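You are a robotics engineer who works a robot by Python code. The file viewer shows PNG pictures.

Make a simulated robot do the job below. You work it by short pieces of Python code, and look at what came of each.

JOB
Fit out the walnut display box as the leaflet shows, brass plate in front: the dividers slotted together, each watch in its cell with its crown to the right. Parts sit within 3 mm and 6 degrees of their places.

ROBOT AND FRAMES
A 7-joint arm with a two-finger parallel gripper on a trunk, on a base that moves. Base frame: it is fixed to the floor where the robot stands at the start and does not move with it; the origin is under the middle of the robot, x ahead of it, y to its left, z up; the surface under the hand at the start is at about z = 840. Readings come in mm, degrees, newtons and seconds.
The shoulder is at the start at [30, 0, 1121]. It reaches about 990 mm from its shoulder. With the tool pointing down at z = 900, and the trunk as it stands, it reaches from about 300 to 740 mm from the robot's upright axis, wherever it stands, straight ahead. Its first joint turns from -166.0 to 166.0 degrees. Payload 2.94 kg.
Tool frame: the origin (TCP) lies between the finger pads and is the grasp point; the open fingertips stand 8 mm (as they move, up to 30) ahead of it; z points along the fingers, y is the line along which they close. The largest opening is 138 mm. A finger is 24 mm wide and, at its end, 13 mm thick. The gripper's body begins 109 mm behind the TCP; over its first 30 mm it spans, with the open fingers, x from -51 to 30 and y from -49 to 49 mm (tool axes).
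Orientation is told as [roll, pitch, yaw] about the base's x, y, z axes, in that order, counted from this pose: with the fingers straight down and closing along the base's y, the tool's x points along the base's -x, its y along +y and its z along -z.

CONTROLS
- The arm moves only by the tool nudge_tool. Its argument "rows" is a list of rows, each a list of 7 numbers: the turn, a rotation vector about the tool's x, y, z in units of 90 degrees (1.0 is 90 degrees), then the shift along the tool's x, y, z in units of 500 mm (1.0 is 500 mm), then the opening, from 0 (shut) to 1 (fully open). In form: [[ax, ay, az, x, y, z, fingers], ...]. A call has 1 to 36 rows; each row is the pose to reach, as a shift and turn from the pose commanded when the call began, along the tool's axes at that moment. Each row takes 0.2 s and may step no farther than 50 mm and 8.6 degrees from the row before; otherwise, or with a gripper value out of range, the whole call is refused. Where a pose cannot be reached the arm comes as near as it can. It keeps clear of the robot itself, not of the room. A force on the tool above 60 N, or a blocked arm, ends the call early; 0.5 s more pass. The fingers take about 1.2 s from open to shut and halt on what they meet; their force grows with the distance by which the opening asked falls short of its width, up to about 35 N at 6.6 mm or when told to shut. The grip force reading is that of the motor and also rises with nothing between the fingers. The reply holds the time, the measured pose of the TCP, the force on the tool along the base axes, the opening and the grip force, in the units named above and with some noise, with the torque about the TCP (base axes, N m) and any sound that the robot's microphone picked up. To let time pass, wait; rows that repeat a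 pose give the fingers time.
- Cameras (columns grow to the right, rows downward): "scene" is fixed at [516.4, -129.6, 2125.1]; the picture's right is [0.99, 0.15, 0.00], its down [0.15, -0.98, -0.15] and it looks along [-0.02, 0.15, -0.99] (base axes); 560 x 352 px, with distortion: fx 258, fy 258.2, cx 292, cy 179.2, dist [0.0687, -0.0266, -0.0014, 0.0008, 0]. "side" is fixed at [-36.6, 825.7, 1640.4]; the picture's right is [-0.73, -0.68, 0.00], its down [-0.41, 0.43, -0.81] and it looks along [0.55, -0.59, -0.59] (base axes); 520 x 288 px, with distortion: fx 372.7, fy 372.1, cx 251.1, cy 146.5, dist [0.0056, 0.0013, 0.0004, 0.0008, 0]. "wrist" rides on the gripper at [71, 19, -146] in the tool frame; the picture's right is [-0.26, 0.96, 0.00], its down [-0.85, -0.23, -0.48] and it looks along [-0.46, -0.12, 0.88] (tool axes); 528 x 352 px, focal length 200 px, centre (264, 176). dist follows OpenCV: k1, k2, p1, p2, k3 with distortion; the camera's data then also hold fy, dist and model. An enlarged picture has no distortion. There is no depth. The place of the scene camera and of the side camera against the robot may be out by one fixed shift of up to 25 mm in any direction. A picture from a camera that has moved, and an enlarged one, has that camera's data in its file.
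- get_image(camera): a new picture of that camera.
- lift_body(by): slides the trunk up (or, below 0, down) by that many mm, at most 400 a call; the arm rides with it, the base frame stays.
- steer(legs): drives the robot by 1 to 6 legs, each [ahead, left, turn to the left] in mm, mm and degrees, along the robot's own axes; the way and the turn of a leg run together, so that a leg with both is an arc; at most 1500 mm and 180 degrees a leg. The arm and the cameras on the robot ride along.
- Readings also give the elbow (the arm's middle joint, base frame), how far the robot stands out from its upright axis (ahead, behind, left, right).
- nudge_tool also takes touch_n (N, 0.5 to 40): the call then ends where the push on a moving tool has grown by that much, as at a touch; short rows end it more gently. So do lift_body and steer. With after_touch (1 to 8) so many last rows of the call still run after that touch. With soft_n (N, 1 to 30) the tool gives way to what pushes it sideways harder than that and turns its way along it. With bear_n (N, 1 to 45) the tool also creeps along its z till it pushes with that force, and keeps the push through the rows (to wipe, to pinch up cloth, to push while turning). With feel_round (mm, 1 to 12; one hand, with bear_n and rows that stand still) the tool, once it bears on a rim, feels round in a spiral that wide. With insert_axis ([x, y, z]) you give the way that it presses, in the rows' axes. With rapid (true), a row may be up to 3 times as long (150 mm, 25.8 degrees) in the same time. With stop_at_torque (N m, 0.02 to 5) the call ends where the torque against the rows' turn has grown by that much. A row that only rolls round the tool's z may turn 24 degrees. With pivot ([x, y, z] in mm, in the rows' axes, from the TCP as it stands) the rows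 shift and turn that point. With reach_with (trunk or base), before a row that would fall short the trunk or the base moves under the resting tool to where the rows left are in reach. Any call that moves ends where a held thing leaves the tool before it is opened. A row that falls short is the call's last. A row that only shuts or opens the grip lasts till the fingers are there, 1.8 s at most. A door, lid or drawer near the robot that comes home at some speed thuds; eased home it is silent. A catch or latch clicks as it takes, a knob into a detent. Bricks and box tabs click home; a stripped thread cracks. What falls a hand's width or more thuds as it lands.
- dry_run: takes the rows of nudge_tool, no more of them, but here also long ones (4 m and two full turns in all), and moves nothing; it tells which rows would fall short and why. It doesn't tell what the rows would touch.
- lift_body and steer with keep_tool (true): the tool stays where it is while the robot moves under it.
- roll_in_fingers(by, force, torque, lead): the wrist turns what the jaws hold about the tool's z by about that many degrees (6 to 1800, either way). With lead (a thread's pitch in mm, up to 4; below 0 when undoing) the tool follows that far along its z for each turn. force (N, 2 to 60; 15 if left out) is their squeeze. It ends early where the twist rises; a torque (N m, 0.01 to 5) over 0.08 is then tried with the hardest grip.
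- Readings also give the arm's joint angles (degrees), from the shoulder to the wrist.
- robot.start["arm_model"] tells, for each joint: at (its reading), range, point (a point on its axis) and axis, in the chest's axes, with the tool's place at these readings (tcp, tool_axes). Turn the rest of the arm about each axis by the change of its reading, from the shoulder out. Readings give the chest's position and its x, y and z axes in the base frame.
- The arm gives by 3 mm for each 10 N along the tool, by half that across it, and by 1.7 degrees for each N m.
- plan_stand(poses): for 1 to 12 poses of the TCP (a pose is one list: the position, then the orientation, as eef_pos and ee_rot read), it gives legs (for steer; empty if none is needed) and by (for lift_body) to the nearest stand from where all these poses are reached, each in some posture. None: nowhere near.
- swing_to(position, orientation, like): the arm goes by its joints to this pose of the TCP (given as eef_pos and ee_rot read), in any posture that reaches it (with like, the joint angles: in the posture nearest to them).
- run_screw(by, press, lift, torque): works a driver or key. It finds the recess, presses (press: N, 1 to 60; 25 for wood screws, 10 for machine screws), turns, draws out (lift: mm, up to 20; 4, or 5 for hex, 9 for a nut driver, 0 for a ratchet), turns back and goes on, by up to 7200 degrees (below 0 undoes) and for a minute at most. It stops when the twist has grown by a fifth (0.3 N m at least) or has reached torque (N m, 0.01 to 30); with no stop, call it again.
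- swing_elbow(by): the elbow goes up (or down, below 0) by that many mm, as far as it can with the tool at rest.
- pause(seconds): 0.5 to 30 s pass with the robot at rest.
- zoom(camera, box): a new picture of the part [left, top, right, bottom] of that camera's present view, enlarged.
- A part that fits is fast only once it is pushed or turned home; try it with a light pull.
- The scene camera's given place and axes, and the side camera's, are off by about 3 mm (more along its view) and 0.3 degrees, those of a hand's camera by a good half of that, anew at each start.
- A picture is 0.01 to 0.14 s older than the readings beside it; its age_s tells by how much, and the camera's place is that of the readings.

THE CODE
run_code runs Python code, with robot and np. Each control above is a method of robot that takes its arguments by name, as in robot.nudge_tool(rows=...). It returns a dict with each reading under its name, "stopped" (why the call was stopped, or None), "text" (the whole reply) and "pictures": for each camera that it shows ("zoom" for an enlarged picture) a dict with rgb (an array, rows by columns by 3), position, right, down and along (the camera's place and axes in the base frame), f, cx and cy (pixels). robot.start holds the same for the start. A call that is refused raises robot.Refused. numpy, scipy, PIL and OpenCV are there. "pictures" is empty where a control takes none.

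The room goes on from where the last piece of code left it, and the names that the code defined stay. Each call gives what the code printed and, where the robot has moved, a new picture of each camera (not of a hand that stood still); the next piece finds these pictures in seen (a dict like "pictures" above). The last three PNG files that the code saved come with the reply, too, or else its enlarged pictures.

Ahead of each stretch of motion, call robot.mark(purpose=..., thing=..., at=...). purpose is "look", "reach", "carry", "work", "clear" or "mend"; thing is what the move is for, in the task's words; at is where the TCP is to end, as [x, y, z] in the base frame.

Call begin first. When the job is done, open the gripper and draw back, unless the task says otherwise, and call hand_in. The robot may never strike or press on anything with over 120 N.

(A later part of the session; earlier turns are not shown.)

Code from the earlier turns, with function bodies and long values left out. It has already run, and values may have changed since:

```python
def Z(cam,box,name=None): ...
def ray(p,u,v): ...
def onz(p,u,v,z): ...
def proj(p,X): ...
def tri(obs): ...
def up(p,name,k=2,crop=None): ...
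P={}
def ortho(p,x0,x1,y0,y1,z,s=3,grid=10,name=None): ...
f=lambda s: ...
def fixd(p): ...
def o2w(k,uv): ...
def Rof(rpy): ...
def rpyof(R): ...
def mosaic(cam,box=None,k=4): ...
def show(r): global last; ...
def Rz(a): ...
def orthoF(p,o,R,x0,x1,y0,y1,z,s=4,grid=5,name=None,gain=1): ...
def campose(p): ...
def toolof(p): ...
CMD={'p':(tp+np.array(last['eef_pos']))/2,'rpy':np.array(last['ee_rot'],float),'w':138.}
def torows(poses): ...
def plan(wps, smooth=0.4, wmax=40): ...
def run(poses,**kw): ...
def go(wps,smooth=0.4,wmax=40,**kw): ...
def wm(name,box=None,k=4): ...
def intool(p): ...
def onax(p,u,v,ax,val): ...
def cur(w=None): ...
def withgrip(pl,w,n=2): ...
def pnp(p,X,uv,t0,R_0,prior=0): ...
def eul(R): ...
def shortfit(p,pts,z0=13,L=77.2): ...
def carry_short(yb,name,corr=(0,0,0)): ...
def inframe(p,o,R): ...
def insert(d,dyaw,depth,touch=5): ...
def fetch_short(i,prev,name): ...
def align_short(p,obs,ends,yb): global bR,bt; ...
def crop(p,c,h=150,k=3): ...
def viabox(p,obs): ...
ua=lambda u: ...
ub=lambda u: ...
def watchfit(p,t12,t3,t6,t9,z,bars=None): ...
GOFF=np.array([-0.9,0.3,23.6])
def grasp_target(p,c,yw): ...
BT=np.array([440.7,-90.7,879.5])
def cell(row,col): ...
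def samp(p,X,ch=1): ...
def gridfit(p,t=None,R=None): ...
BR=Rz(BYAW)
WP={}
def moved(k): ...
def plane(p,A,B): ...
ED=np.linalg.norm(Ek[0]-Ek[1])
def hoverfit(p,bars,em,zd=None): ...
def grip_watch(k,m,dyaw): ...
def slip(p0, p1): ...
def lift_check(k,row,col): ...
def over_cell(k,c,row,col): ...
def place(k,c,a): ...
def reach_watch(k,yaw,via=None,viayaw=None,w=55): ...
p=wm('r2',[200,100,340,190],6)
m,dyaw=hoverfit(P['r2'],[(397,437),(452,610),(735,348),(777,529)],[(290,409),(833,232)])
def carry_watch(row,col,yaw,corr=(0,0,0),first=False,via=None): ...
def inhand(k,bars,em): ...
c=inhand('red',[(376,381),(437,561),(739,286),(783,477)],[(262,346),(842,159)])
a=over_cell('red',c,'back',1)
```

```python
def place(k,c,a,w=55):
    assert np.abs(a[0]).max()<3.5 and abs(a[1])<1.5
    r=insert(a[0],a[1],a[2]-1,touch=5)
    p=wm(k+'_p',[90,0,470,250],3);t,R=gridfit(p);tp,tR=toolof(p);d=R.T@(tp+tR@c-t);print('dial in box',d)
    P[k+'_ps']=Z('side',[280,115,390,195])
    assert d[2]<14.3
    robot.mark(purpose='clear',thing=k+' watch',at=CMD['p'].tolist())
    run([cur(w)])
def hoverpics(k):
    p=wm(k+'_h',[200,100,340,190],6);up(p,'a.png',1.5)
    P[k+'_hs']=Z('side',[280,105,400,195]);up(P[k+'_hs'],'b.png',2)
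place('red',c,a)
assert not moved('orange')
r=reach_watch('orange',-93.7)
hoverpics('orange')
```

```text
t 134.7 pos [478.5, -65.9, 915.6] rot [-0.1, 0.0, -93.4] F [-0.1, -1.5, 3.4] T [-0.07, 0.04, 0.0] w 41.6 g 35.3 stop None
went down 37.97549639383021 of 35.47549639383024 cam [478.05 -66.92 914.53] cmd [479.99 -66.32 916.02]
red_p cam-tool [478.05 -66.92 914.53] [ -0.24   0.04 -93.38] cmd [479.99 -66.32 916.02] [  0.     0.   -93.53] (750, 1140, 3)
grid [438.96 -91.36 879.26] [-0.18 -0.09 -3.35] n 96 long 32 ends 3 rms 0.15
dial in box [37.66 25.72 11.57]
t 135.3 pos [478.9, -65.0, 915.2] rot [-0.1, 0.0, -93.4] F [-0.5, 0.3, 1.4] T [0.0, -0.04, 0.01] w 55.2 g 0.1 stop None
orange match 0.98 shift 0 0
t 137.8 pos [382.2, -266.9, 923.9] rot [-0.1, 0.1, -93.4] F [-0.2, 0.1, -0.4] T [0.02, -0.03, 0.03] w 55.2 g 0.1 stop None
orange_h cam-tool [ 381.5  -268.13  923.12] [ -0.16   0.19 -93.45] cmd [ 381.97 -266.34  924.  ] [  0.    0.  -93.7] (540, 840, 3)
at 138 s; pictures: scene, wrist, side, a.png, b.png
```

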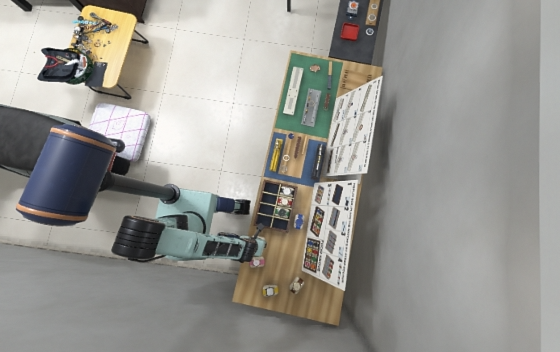

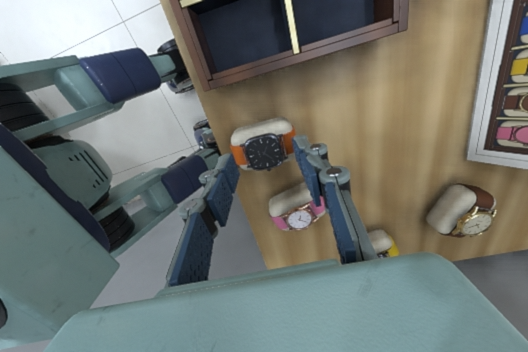

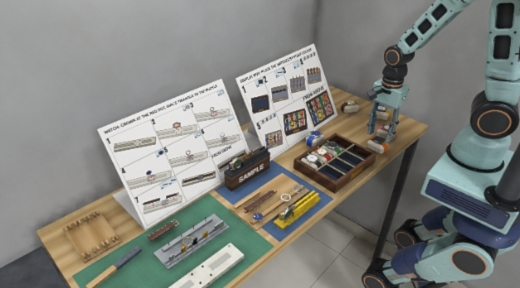

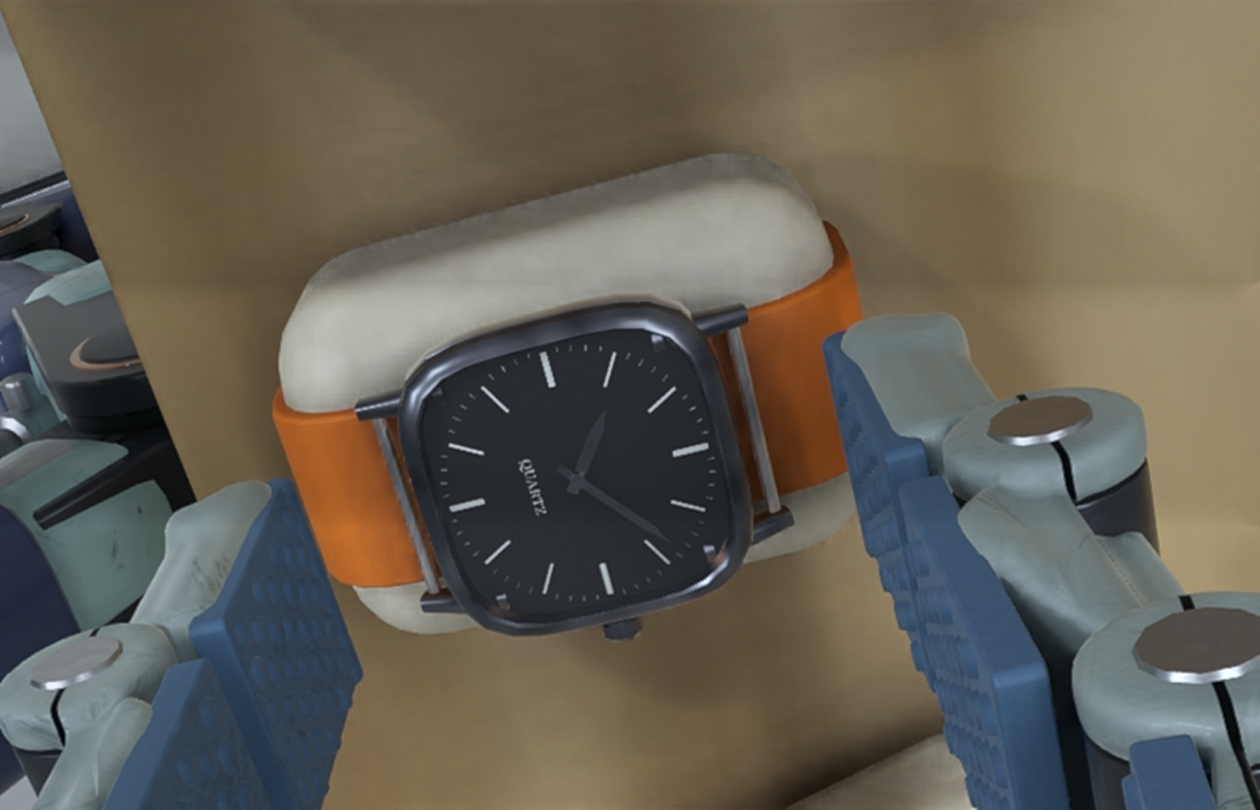

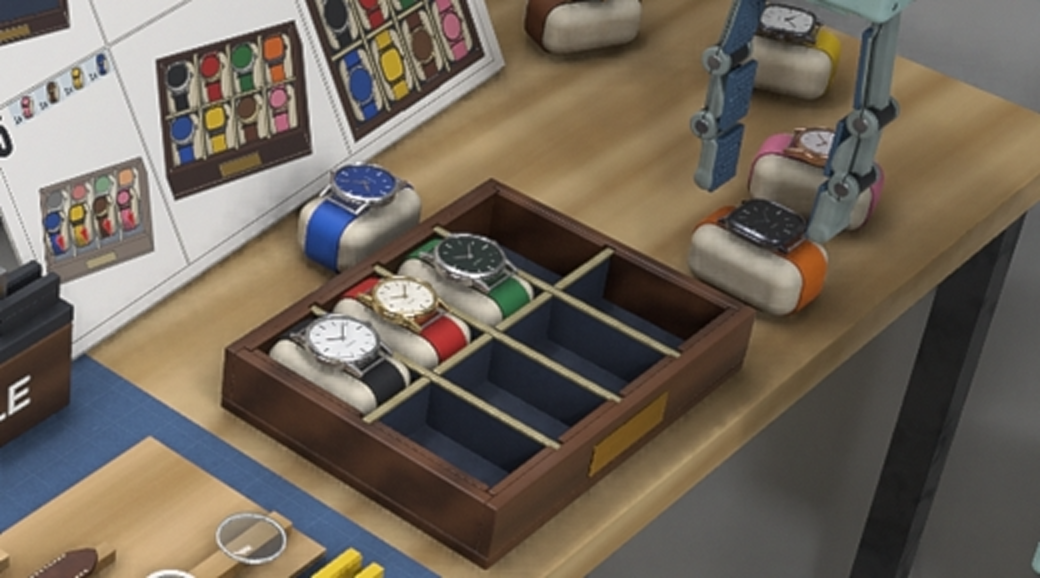

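```python
S=fixd(P['orange_hs']);so=[((-84,112,0),(503,500)),((84,112,0),(226,348)),((84,-112,0),(491,180)),((-84,-112,0),(757,306))]
ts,Rs,e=pnp(S,[o[0] for o in so],np.array([o[1] for o in so])/2,BT,BR,prior=20);print(ts,eul(Rs),e.ravel())
t,R=gridfit(P['red_o'])
for nm,u,v in[('black',(443,265),(342,339)),('green',(510,513),(469,256))]:
    print(nm,tri([(inframe(P['red_o'],t,R),u[0]/0.55,u[1]/0.55),(inframe(S,ts,Rs),v[0]/2,v[1]/2)]))
m,dyaw=hoverfit(P['orange_h'],[(379,419),(434,591),(732,329),(774,511)],[(281,387),(823,221)])
assert np.abs(m[:2]).max()<4 and abs(dyaw)<3
r=grip_watch('orange',m,dyaw)
```

```text
[436.96 -89.98 880.77] [ 0.    0.01 -2.86] [-0.36  3.45  1.67 -0.42 -0.26 -1.98 -0.28  0.16]
grid [439.77 -91.86 880.12] [ 0.02 -0.09 -3.44] n 86 long 30 ends 3 rms 0.14
black (array([39.05, 78.74, 12.53]), [0.17, 0.17])
green (array([ 37.74, -26.37,  11.98]), [0.25, 0.25])
depth by cushion 41.19567405710491 by readings 39.561564840972395
centre [-1.41 -0.37 40.38] dyaw -0.5634885501814775 span 40.212321209897944 bar 21.768154082534505 22.034324595020422
t 140.0 pos [379.8, -267.0, 907.2] rot [0.0, 0.0, -94.3] F [-0.5, -0.4, 5.3] T [0.0, -0.13, 0.01] w 43.3 g 34.4 stop None
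orange_g cam-tool [ 378.79 -268.64  907.15] [ -0.02  -0.04 -94.36] cmd [ 381.36 -266.82  906.52] [  0.     0.   -94.44] (540, 840, 3)
at 140 s; pictures: scene, wrist, side, a.png
```

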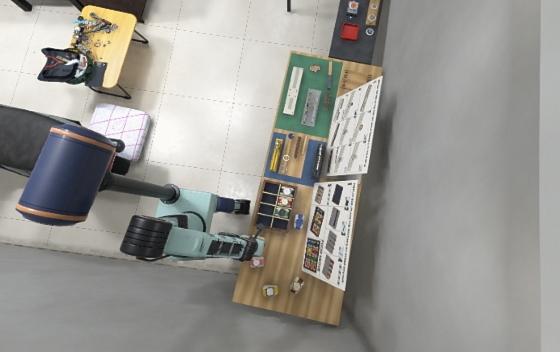

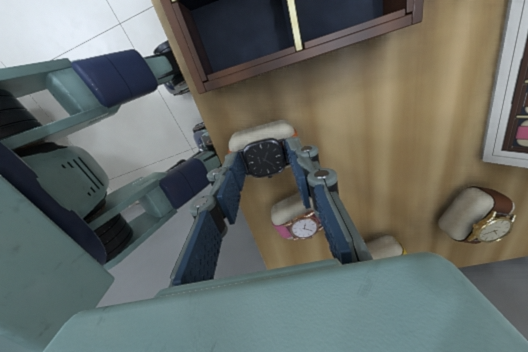

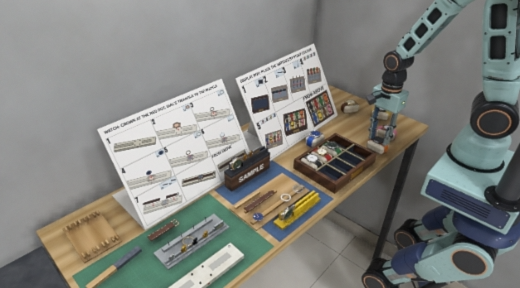

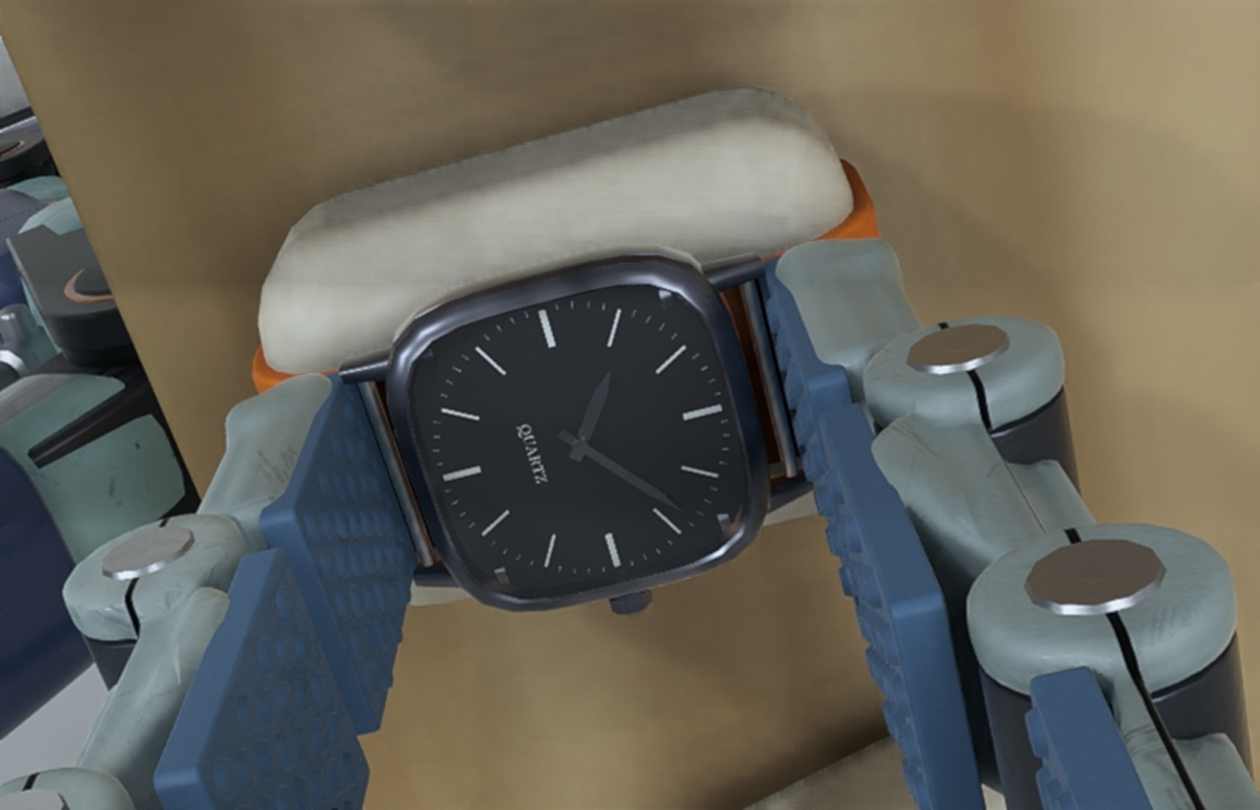

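```python
c=inhand('orange',[(367,383),(428,565),(749,283),(793,474)],[(260,345),(842,159)])
assert lift_check('orange','back',3)<=2
r=carry_watch('back',3,-93.5,corr=[0.4,0.3,0])
a=over_cell('orange',c,'back',3)
```

```text
depth by cushion 23.25882996292979 by readings 23.22616985121915
centre [-0.77  0.22 23.25] dyaw 0.26657298044046634 span 40.18105691645336 bar 21.713753271841167 21.625277222661545
t 141.0 pos [379.8, -266.3, 917.6] rot [-0.1, 0.1, -94.3] F [-0.2, 0.5, -0.9] T [0.0, 0.0, 0.02] w 43.3 g 34.8 stop None
orange_l cam-tool [ 380.68 -268.25  915.73] [ -0.03  -0.02 -94.44] cmd [ 381.36 -266.82  918.52] [  0.     0.   -94.44] (540, 840, 3)
slip px [0.   0.   0.99 0.   0.   1.   0.   0.   1.   0.   0.   0.99]
t 143.4 pos [475.1, -170.7, 953.1] rot [-0.1, 0.2, -93.5] F [0.4, -0.1, -1.0] T [-0.02, -0.03, 0.03] w 43.3 g 35.0 stop None
orange_o cam-tool [ 475.19 -170.68  952.51] [ -0.12   0.27 -93.54] cmd [ 474.17 -169.93  954.  ] [  0.    0.  -93.5] (1250, 1900, 3)
grid [441.02 -91.54 880.6 ] [-0.11 -0.43 -3.46] n 116 long 25 ends 5 rms 0.2
bottom [ 38.99 -77.39   3.41] rel [ -0.56   0.38 -90.08] corr [-1.13 -0.52] -0.016986435756896873
slip px [ 0.   -1.    0.93  0.    0.    0.97  0.   -2.    0.95  0.   -2.    0.92]
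at 143 s; pictures: scene, wrist, side, c.png, a.png, b.png
```

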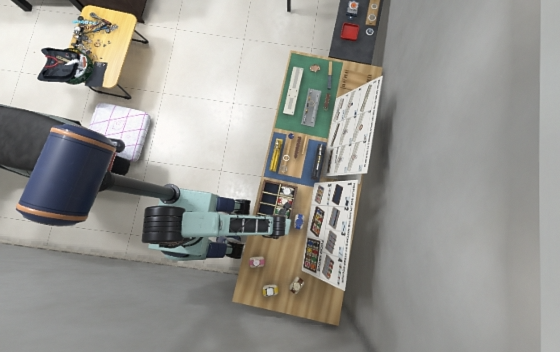

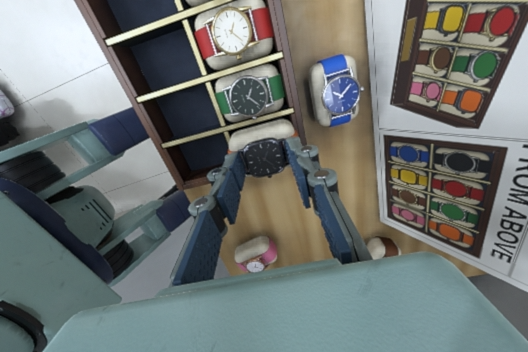

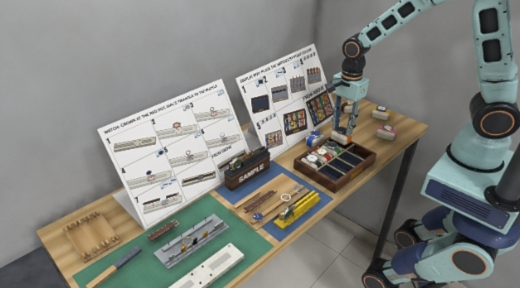

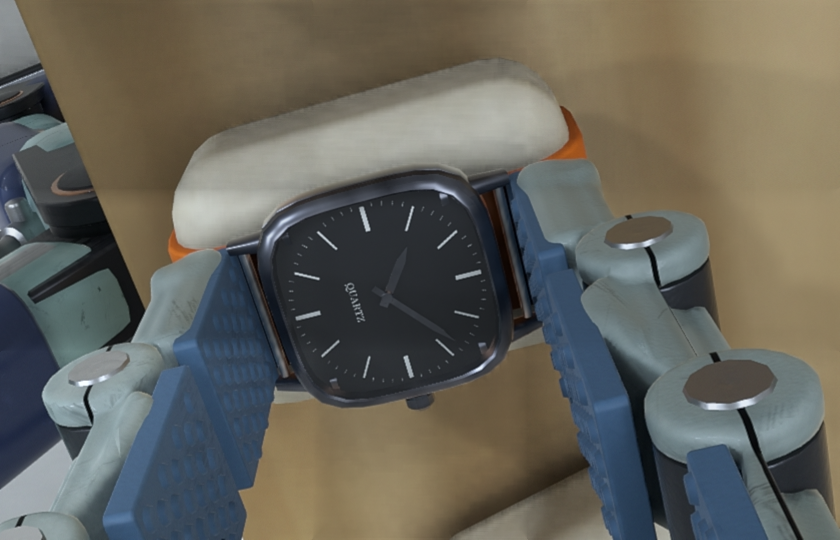

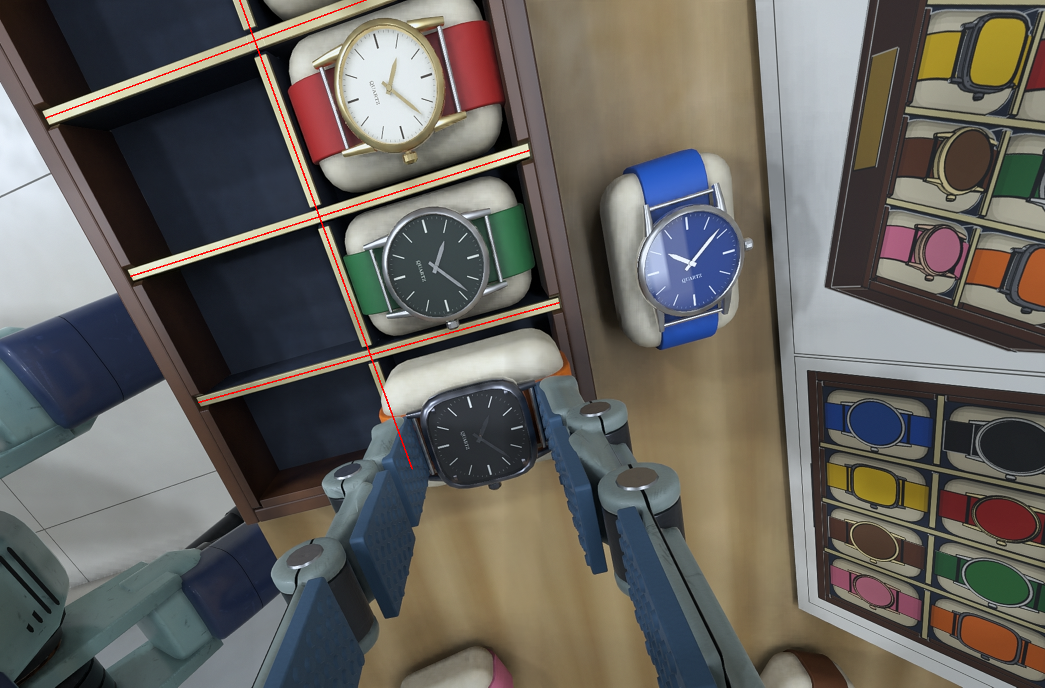

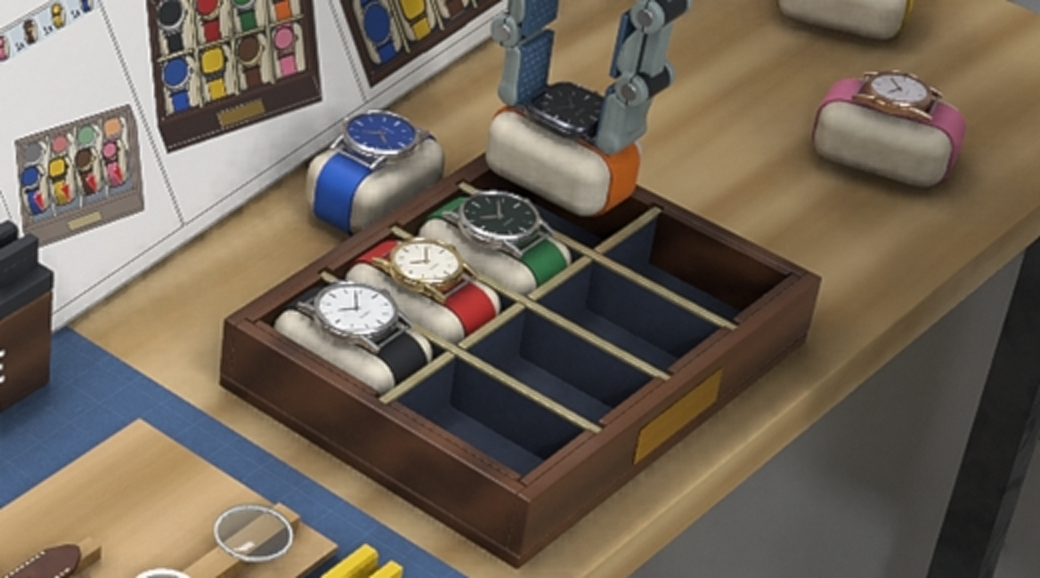

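```python
place('orange',c,(a[0]+[0,-0.2],a[1],a[2]))
assert not moved('pink')
r=reach_watch('pink',-78.2,w=50)
hoverpics('pink')
```

```text
t 146.4 pos [472.2, -169.9, 916.0] rot [-0.1, 0.2, -93.5] F [0.6, 0.6, -0.3] T [-0.01, -0.02, 0.02] w 43.3 g 34.3 stop None
went down 36.91040210638016 of 34.41040210638017 cam [ 471.73 -172.29  914.27] cmd [ 473.   -170.58  917.09]
orange_p cam-tool [ 471.73 -172.29  914.27] [ -0.01   0.19 -93.56] cmd [ 473.   -170.58  917.09] [  0.     0.   -93.52] (750, 1140, 3)
grid [439.79 -92.92 878.72] [-0.04 -0.13 -3.41] n 103 long 25 ends 4 rms 0.13
dial in box [ 36.85 -78.03  12.16]
t 147.0 pos [472.1, -169.8, 916.0] rot [-0.1, 0.2, -93.5] F [0.3, 0.6, 0.6] T [0.0, -0.02, -0.02] w 55.4 g 0.1 stop None
pink match 0.95 shift 0 0
t 149.6 pos [392.2, -359.2, 923.5] rot [0.1, 0.0, -78.4] F [0.0, 0.5, -0.4] T [0.0, 0.03, 0.0] w 49.3 g 0.1 stop None
pink_h cam-tool [ 392.44 -360.34  921.9 ] [ -0.14   0.04 -78.45] cmd [ 394.45 -359.43  924.  ] [  0.    0.  -78.2] (540, 840, 3)
at 150 s; pictures: scene, wrist, side, a.png, b.png
```

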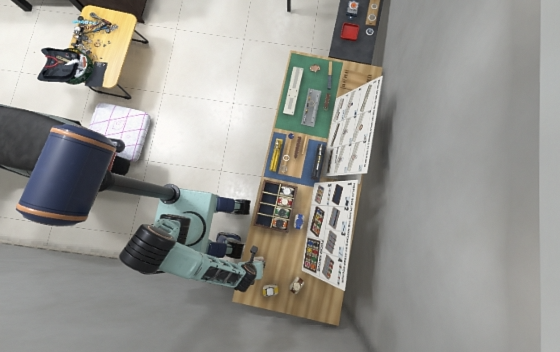

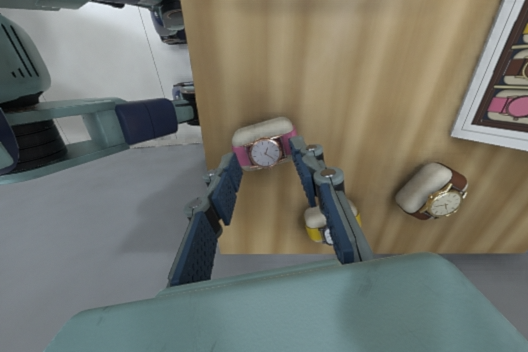

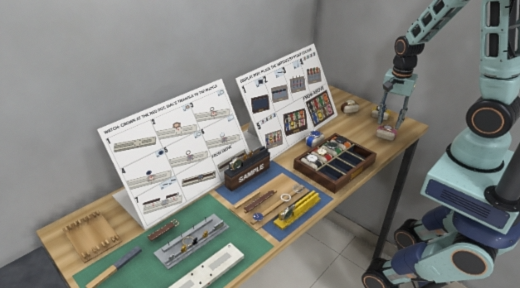

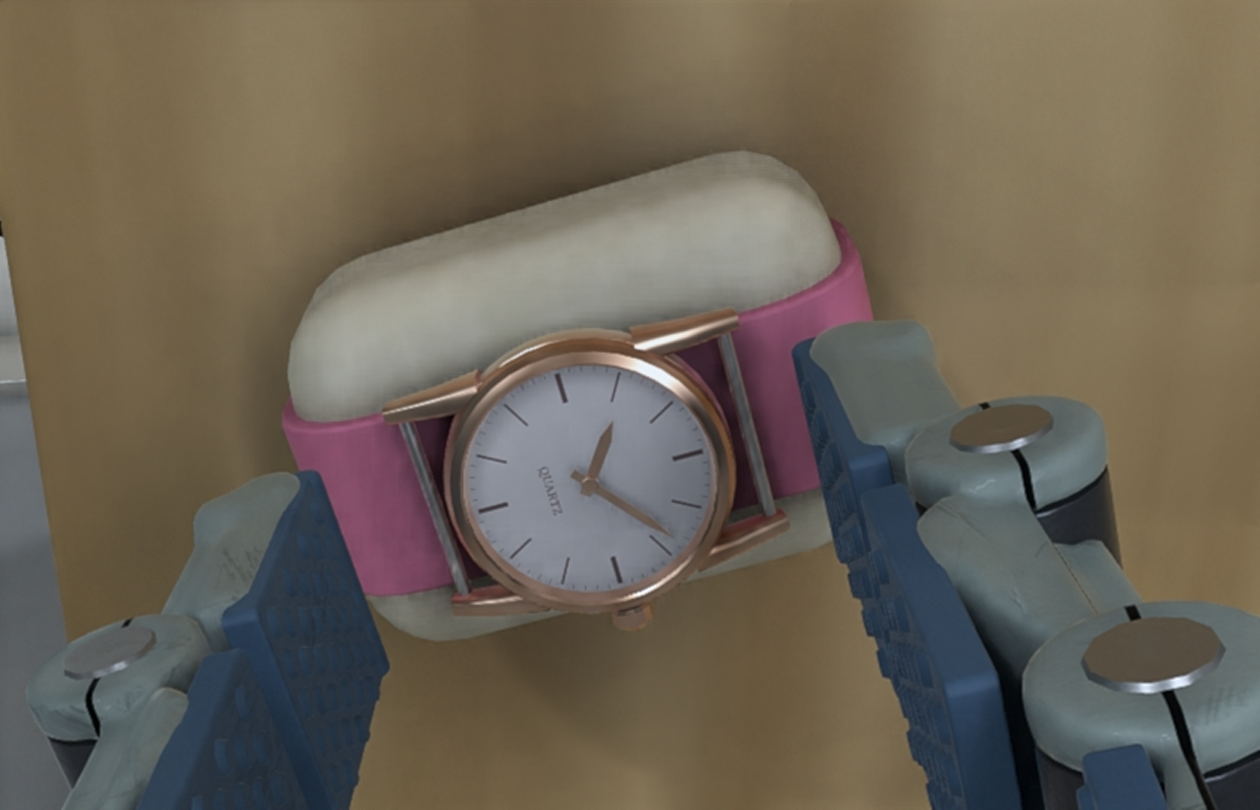

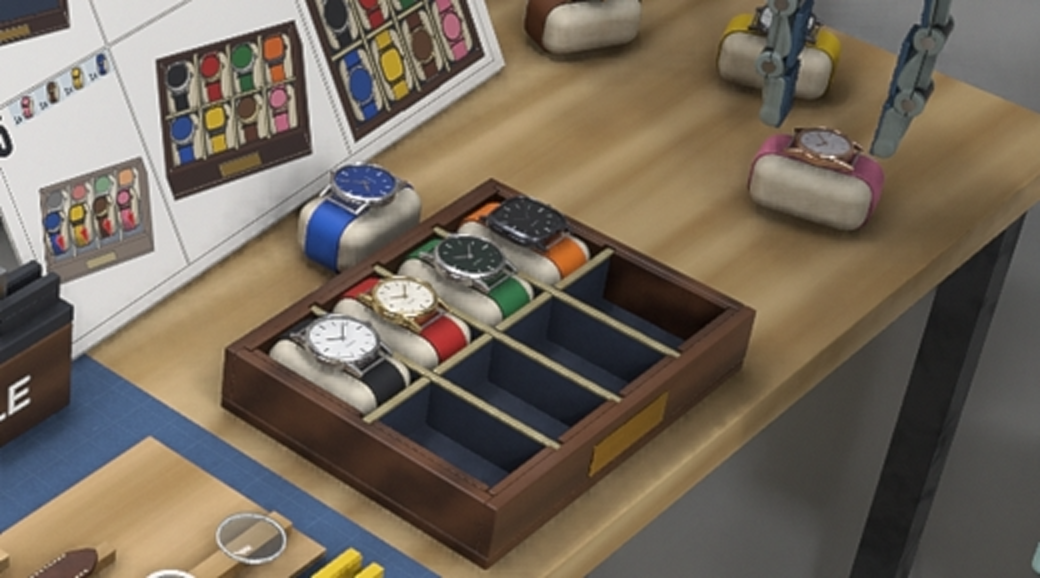

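```python
m,dyaw=hoverfit(P['pink_h'],[(407,423),(463,591),(724,336),(769,514)],[(290,398),(832,218)])
assert np.abs(m[:2]).max()<4 and abs(dyaw)<3
r=grip_watch('pink',m,dyaw)
```

```text
depth by cushion 39.3786623702443 by readings 38.74876329145441
centre [-1.63  0.87 39.06] dyaw 0.48140665637879526 span 36.08386215787623 bar 21.241575566521153 21.56374993782004
t 151.7 pos [394.3, -358.5, 908.4] rot [0.1, 0.0, -77.8] F [-0.2, 0.1, 0.5] T [0.04, -0.07, -0.02] w 39.6 g 34.9 stop None
pink_g cam-tool [ 394.32 -360.62  907.16] [  0.05   0.1  -77.86] cmd [ 395.26 -360.01  907.84] [  0.    0.  -77.9] (540, 840, 3)
at 152 s; pictures: scene, wrist, side, a.png
```

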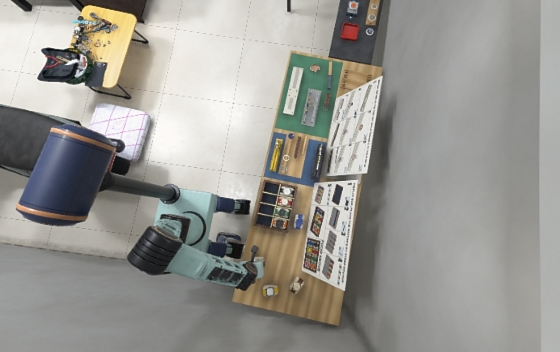

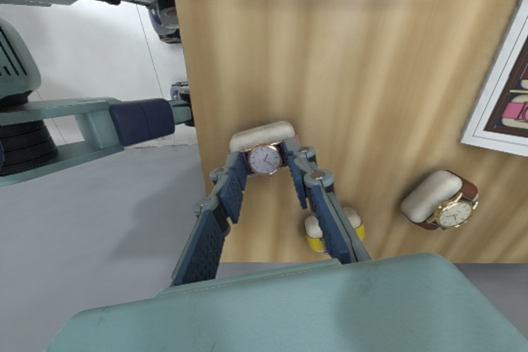

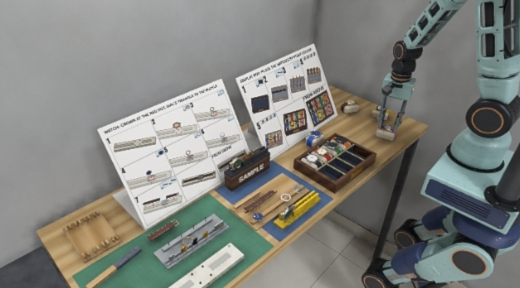

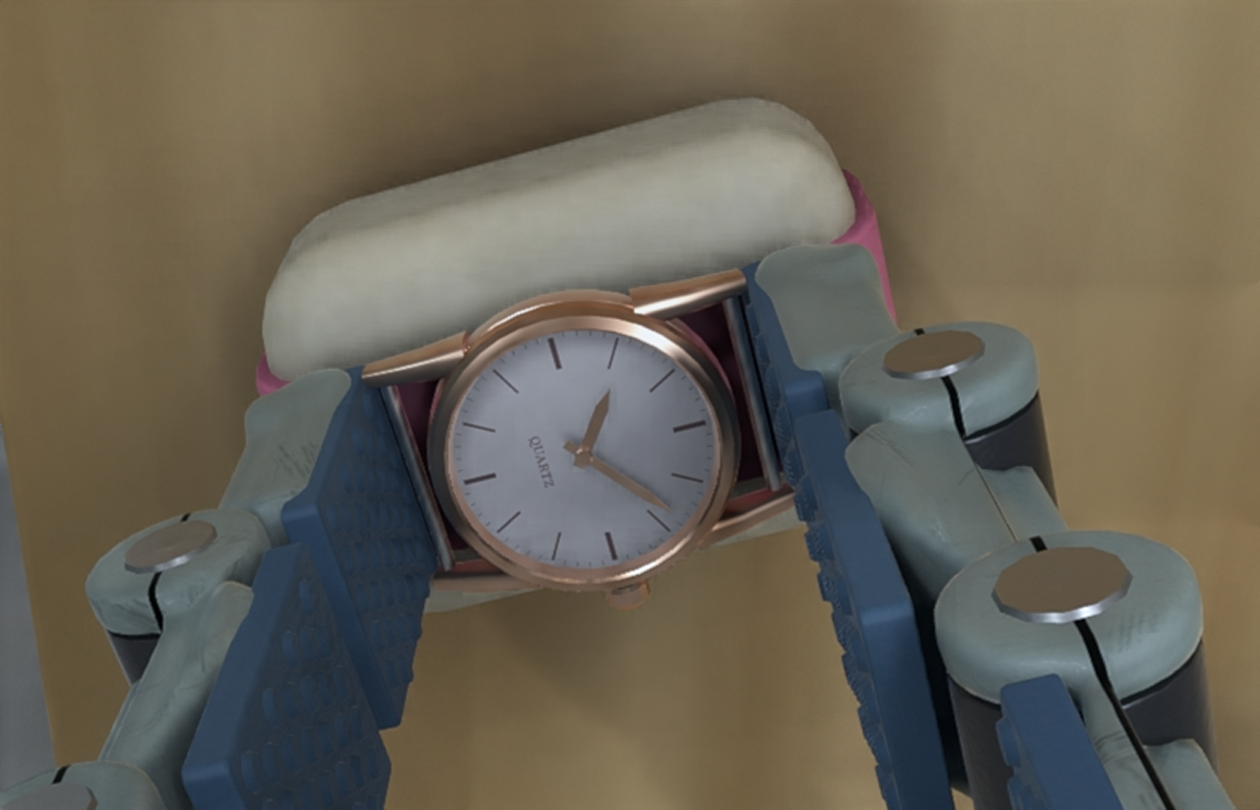

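```python
c=inhand('pink',[(387,388),(448,569),(731,298),(775,488)],[(264,355),(843,168)])
assert lift_check('pink','front',3)<=2
r=carry_watch('front',3,-93.5,corr=[0.4,1.3,0])
a=over_cell('pink',c,'front',3)
```

```text
depth by cushion 23.544774149867532 by readings 23.82808554798596
centre [-1.99  0.06 23.63] dyaw 0.2553360248126577 span 36.26303741023593 bar 21.73345784382178 21.71264091650331
t 152.6 pos [394.4, -359.1, 919.4] rot [-0.1, 0.0, -77.8] F [-1.2, 0.1, -0.4] T [0.0, 0.03, -0.04] w 39.6 g 34.9 stop None
pink_l cam-tool [ 394.51 -359.85  919.48] [ -0.18   0.06 -77.83] cmd [ 395.26 -360.01  919.84] [  0.    0.  -77.9] (540, 840, 3)
slip px [0.   0.   1.   0.   0.   1.   0.   0.   1.   0.   0.   0.99]
t 155.3 pos [398.3, -164.1, 953.1] rot [-0.1, 0.2, -93.7] F [0.8, 0.1, -0.2] T [0.01, 0.01, -0.01] w 39.6 g 34.8 stop None
pink_o cam-tool [ 397.65 -164.72  951.16] [  0.04   0.18 -93.57] cmd [ 398.31 -164.36  954.  ] [  0.    0.  -93.5] (1250, 1900, 3)
grid [439.52 -91.3  879.87] [-0.03 -0.09 -3.35] n 98 long 24 ends 5 rms 0.13
bottom [-37.39 -77.51   2.88] rel [ -0.05   0.21 -90.22] corr [-0.62 -0.43] 0.11874762302175554
slip px [ 0.    1.    0.9   0.    0.    0.95  0.    0.    0.96 -2.    0.    0.75]
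at 155 s; pictures: scene, wrist, side, c.png, a.png, b.png
```

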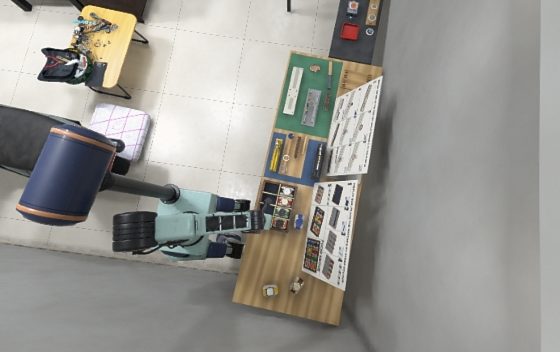

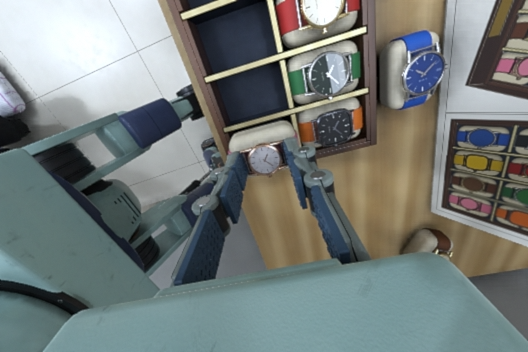

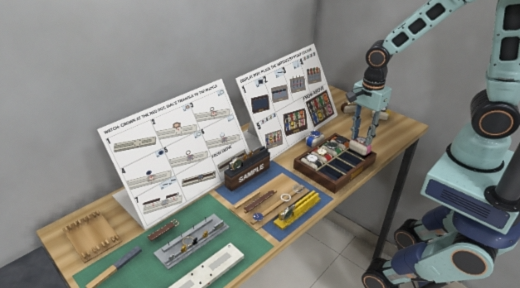

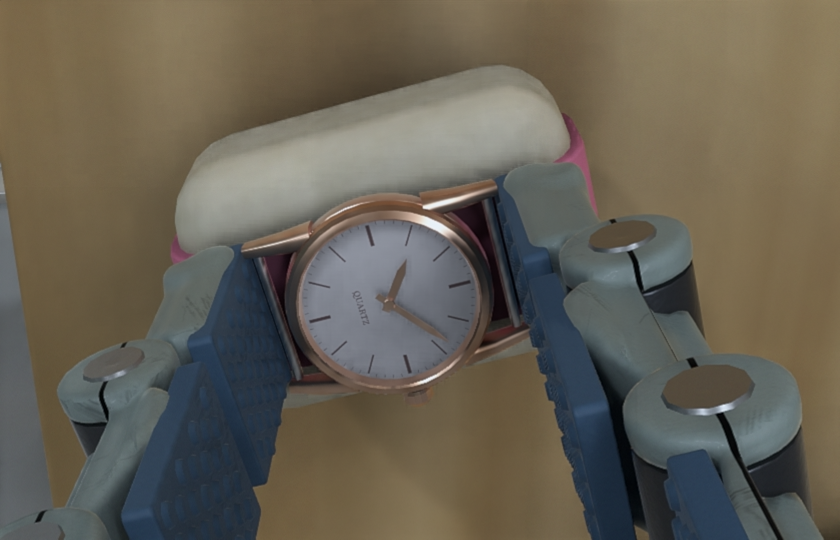

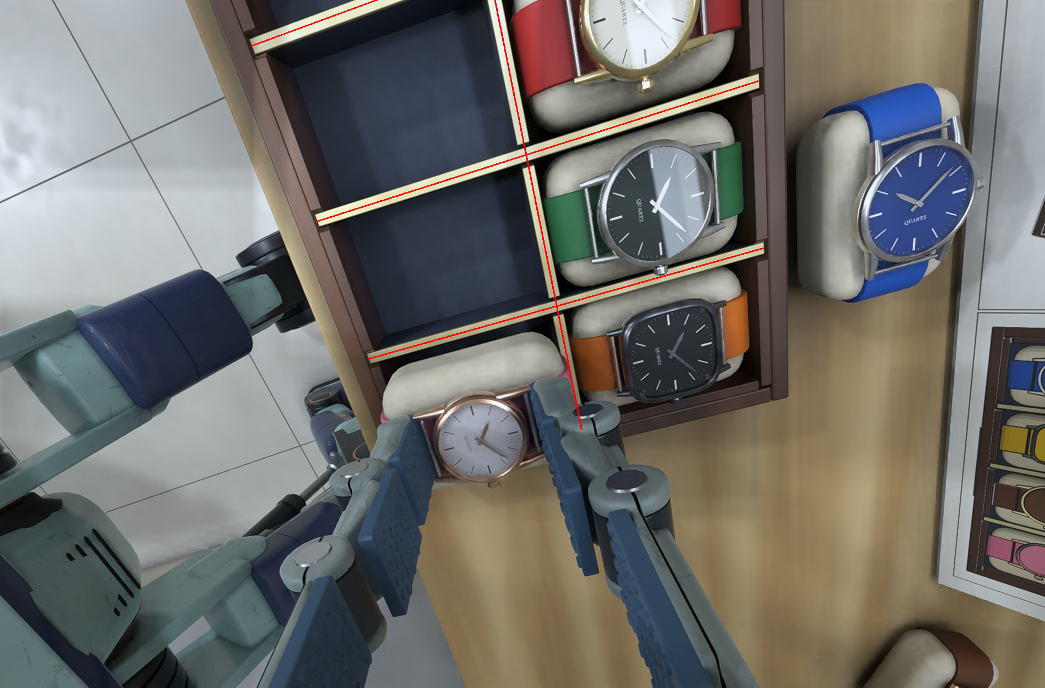

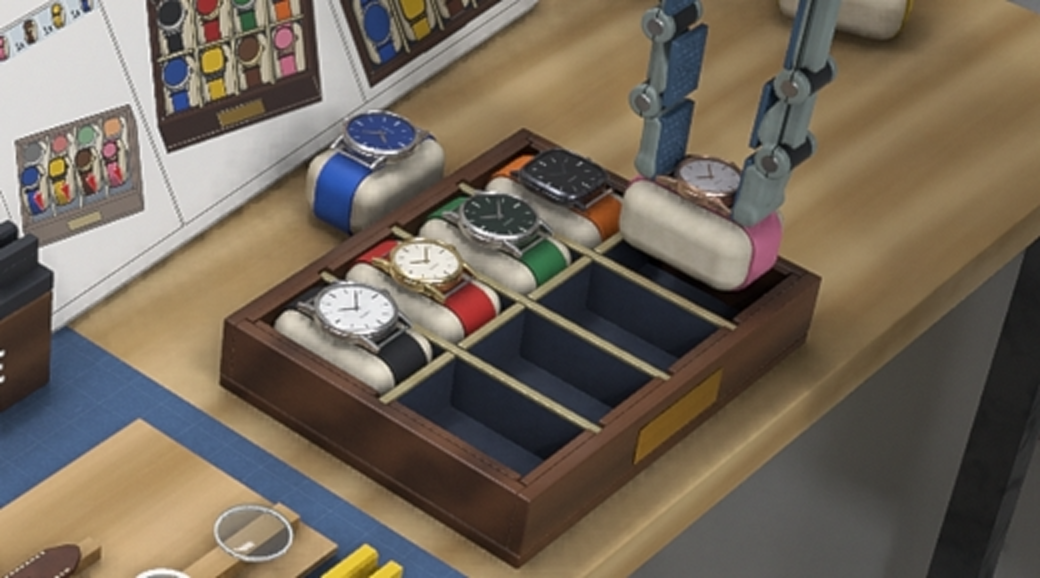

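```python
place('pink',c,(a[0]+[0.4,0],a[1],a[2]+0.5),w=50)
assert not moved('blue')
r=reach_watch('blue',-0.7,w=56)
hoverpics('blue')
```

```text
t 158.3 pos [396.3, -164.8, 917.3] rot [0.0, 0.2, -93.6] F [0.8, 0.1, 0.9] T [0.0, 0.01, -0.03] w 39.6 g 35.3 stop None
went down 36.875340379206136 of 34.37534037920619 cam [ 396.67 -166.08  916.33] cmd [ 398.07 -164.78  917.12]
pink_p cam-tool [ 396.67 -166.08  916.33] [  0.14   0.1  -93.5 ] cmd [ 398.07 -164.78  917.12] [  0.     0.   -93.38] (750, 1140, 3)
grid [439.91 -92.11 880.05] [-0.02 -0.1  -3.35] n 96 long 24 ends 5 rms 0.13
dial in box [-38.7  -78.33  12.7 ]
t 158.9 pos [396.3, -164.8, 917.4] rot [-0.1, 0.2, -93.6] F [-0.4, 0.1, 0.9] T [0.02, -0.01, -0.01] w 50.6 g 0.1 stop None
blue match 0.99 shift 0 0
t 163.2 pos [561.1, -147.8, 924.0] rot [-0.2, 0.1, -0.7] F [0.2, 0.1, 0.5] T [0.03, -0.02, -0.02] w 56.5 g 0.2 stop None
blue_h cam-tool [ 559.32 -149.35  923.19] [-0.19  0.14 -0.62] cmd [ 561.9  -148.37  924.  ] [ 0.   0.  -0.7] (540, 840, 3)
at 163 s; pictures: scene, wrist, side, a.png, b.png
```

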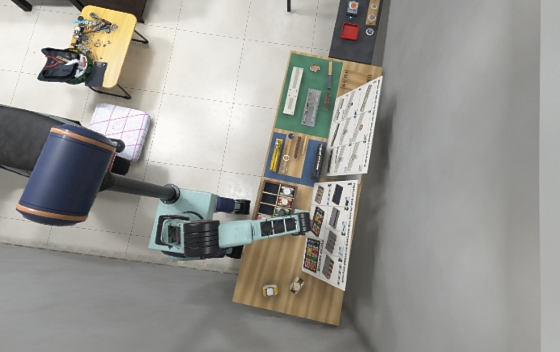

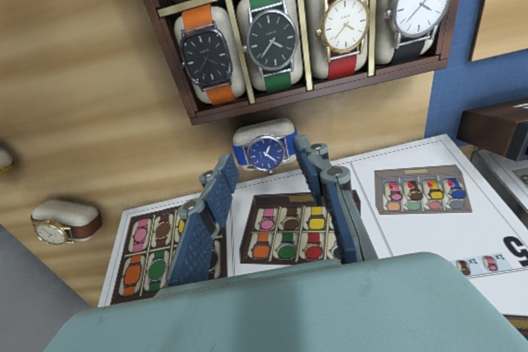

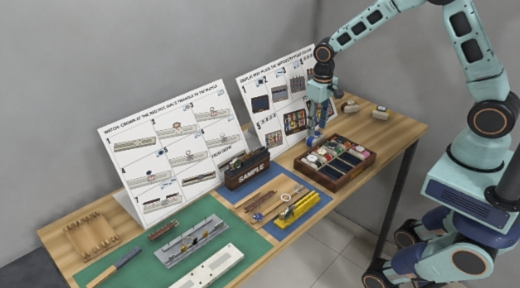

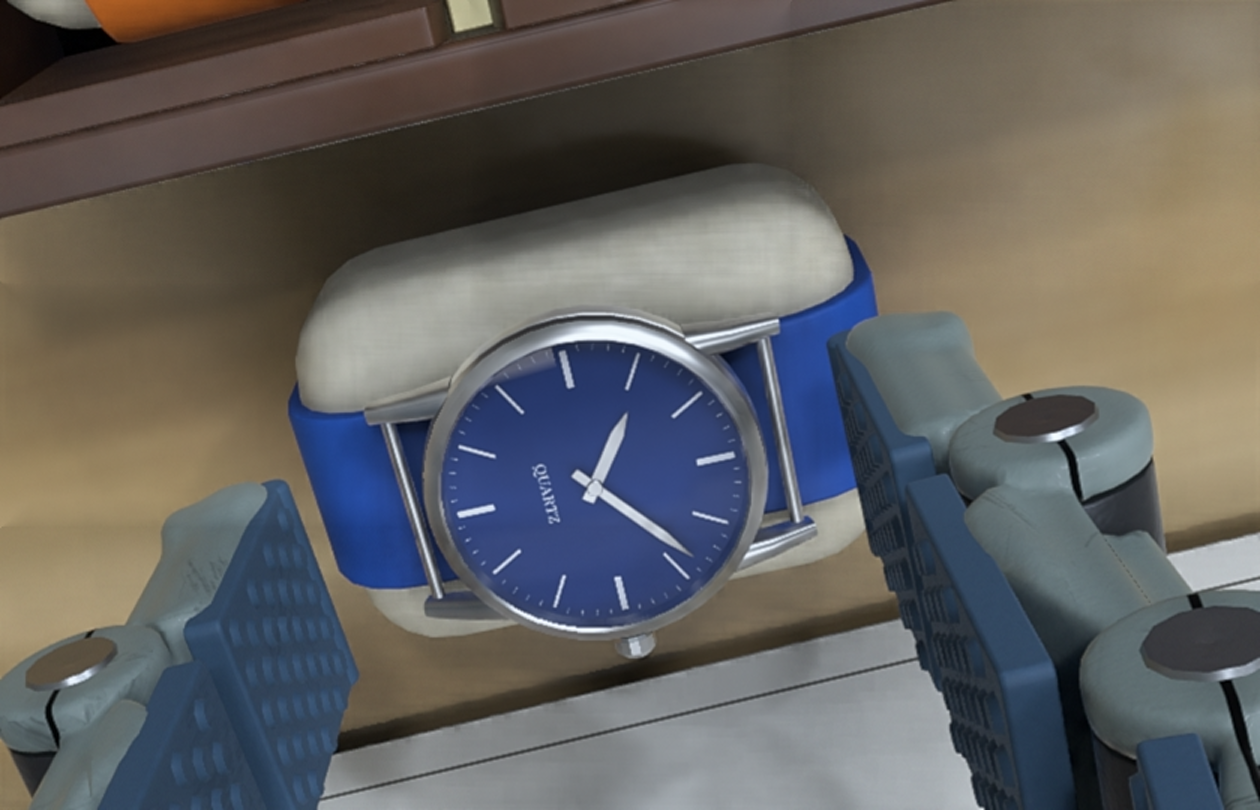

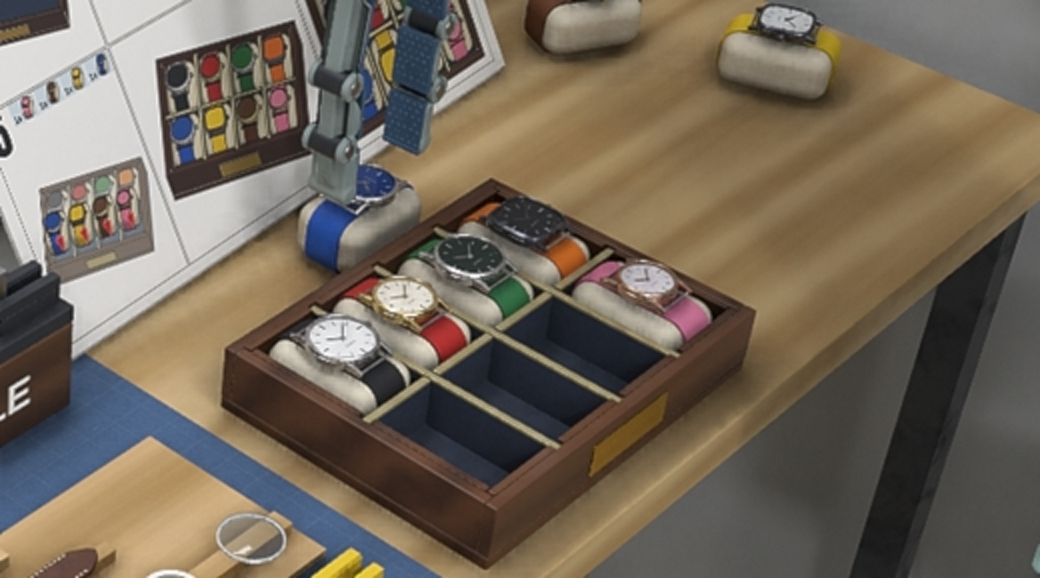

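```python
m,dyaw=hoverfit(P['blue_h'],[(388,424),(438,597),(764,338),(797,520)],[(297,381),(845,235)])
assert np.abs(m[:2]).max()<4 and abs(dyaw)<3
r=grip_watch('blue',m+[-0.5,0,0],dyaw)
```

```text
depth by cushion 41.27481569683472 by readings 39.644454593985145
centre [-2.78  1.23 40.46] dyaw -1.8734362194442706 span 42.462777732572896 bar 21.83898176643519 21.949872927160985
t 165.5 pos [563.9, -146.0, 906.5] rot [-0.2, -0.1, -2.6] F [0.1, 0.5, 5.3] T [-0.05, -0.02, 0.01] w 45.6 g 35.5 stop None
blue_g cam-tool [ 564.41 -147.8   907.68] [-0.17 -0.02 -2.57] cmd [ 564.29 -147.37  906.44] [ 0.    0.   -2.75] (540, 840, 3)
at 166 s; pictures: scene, wrist, side, a.png
```

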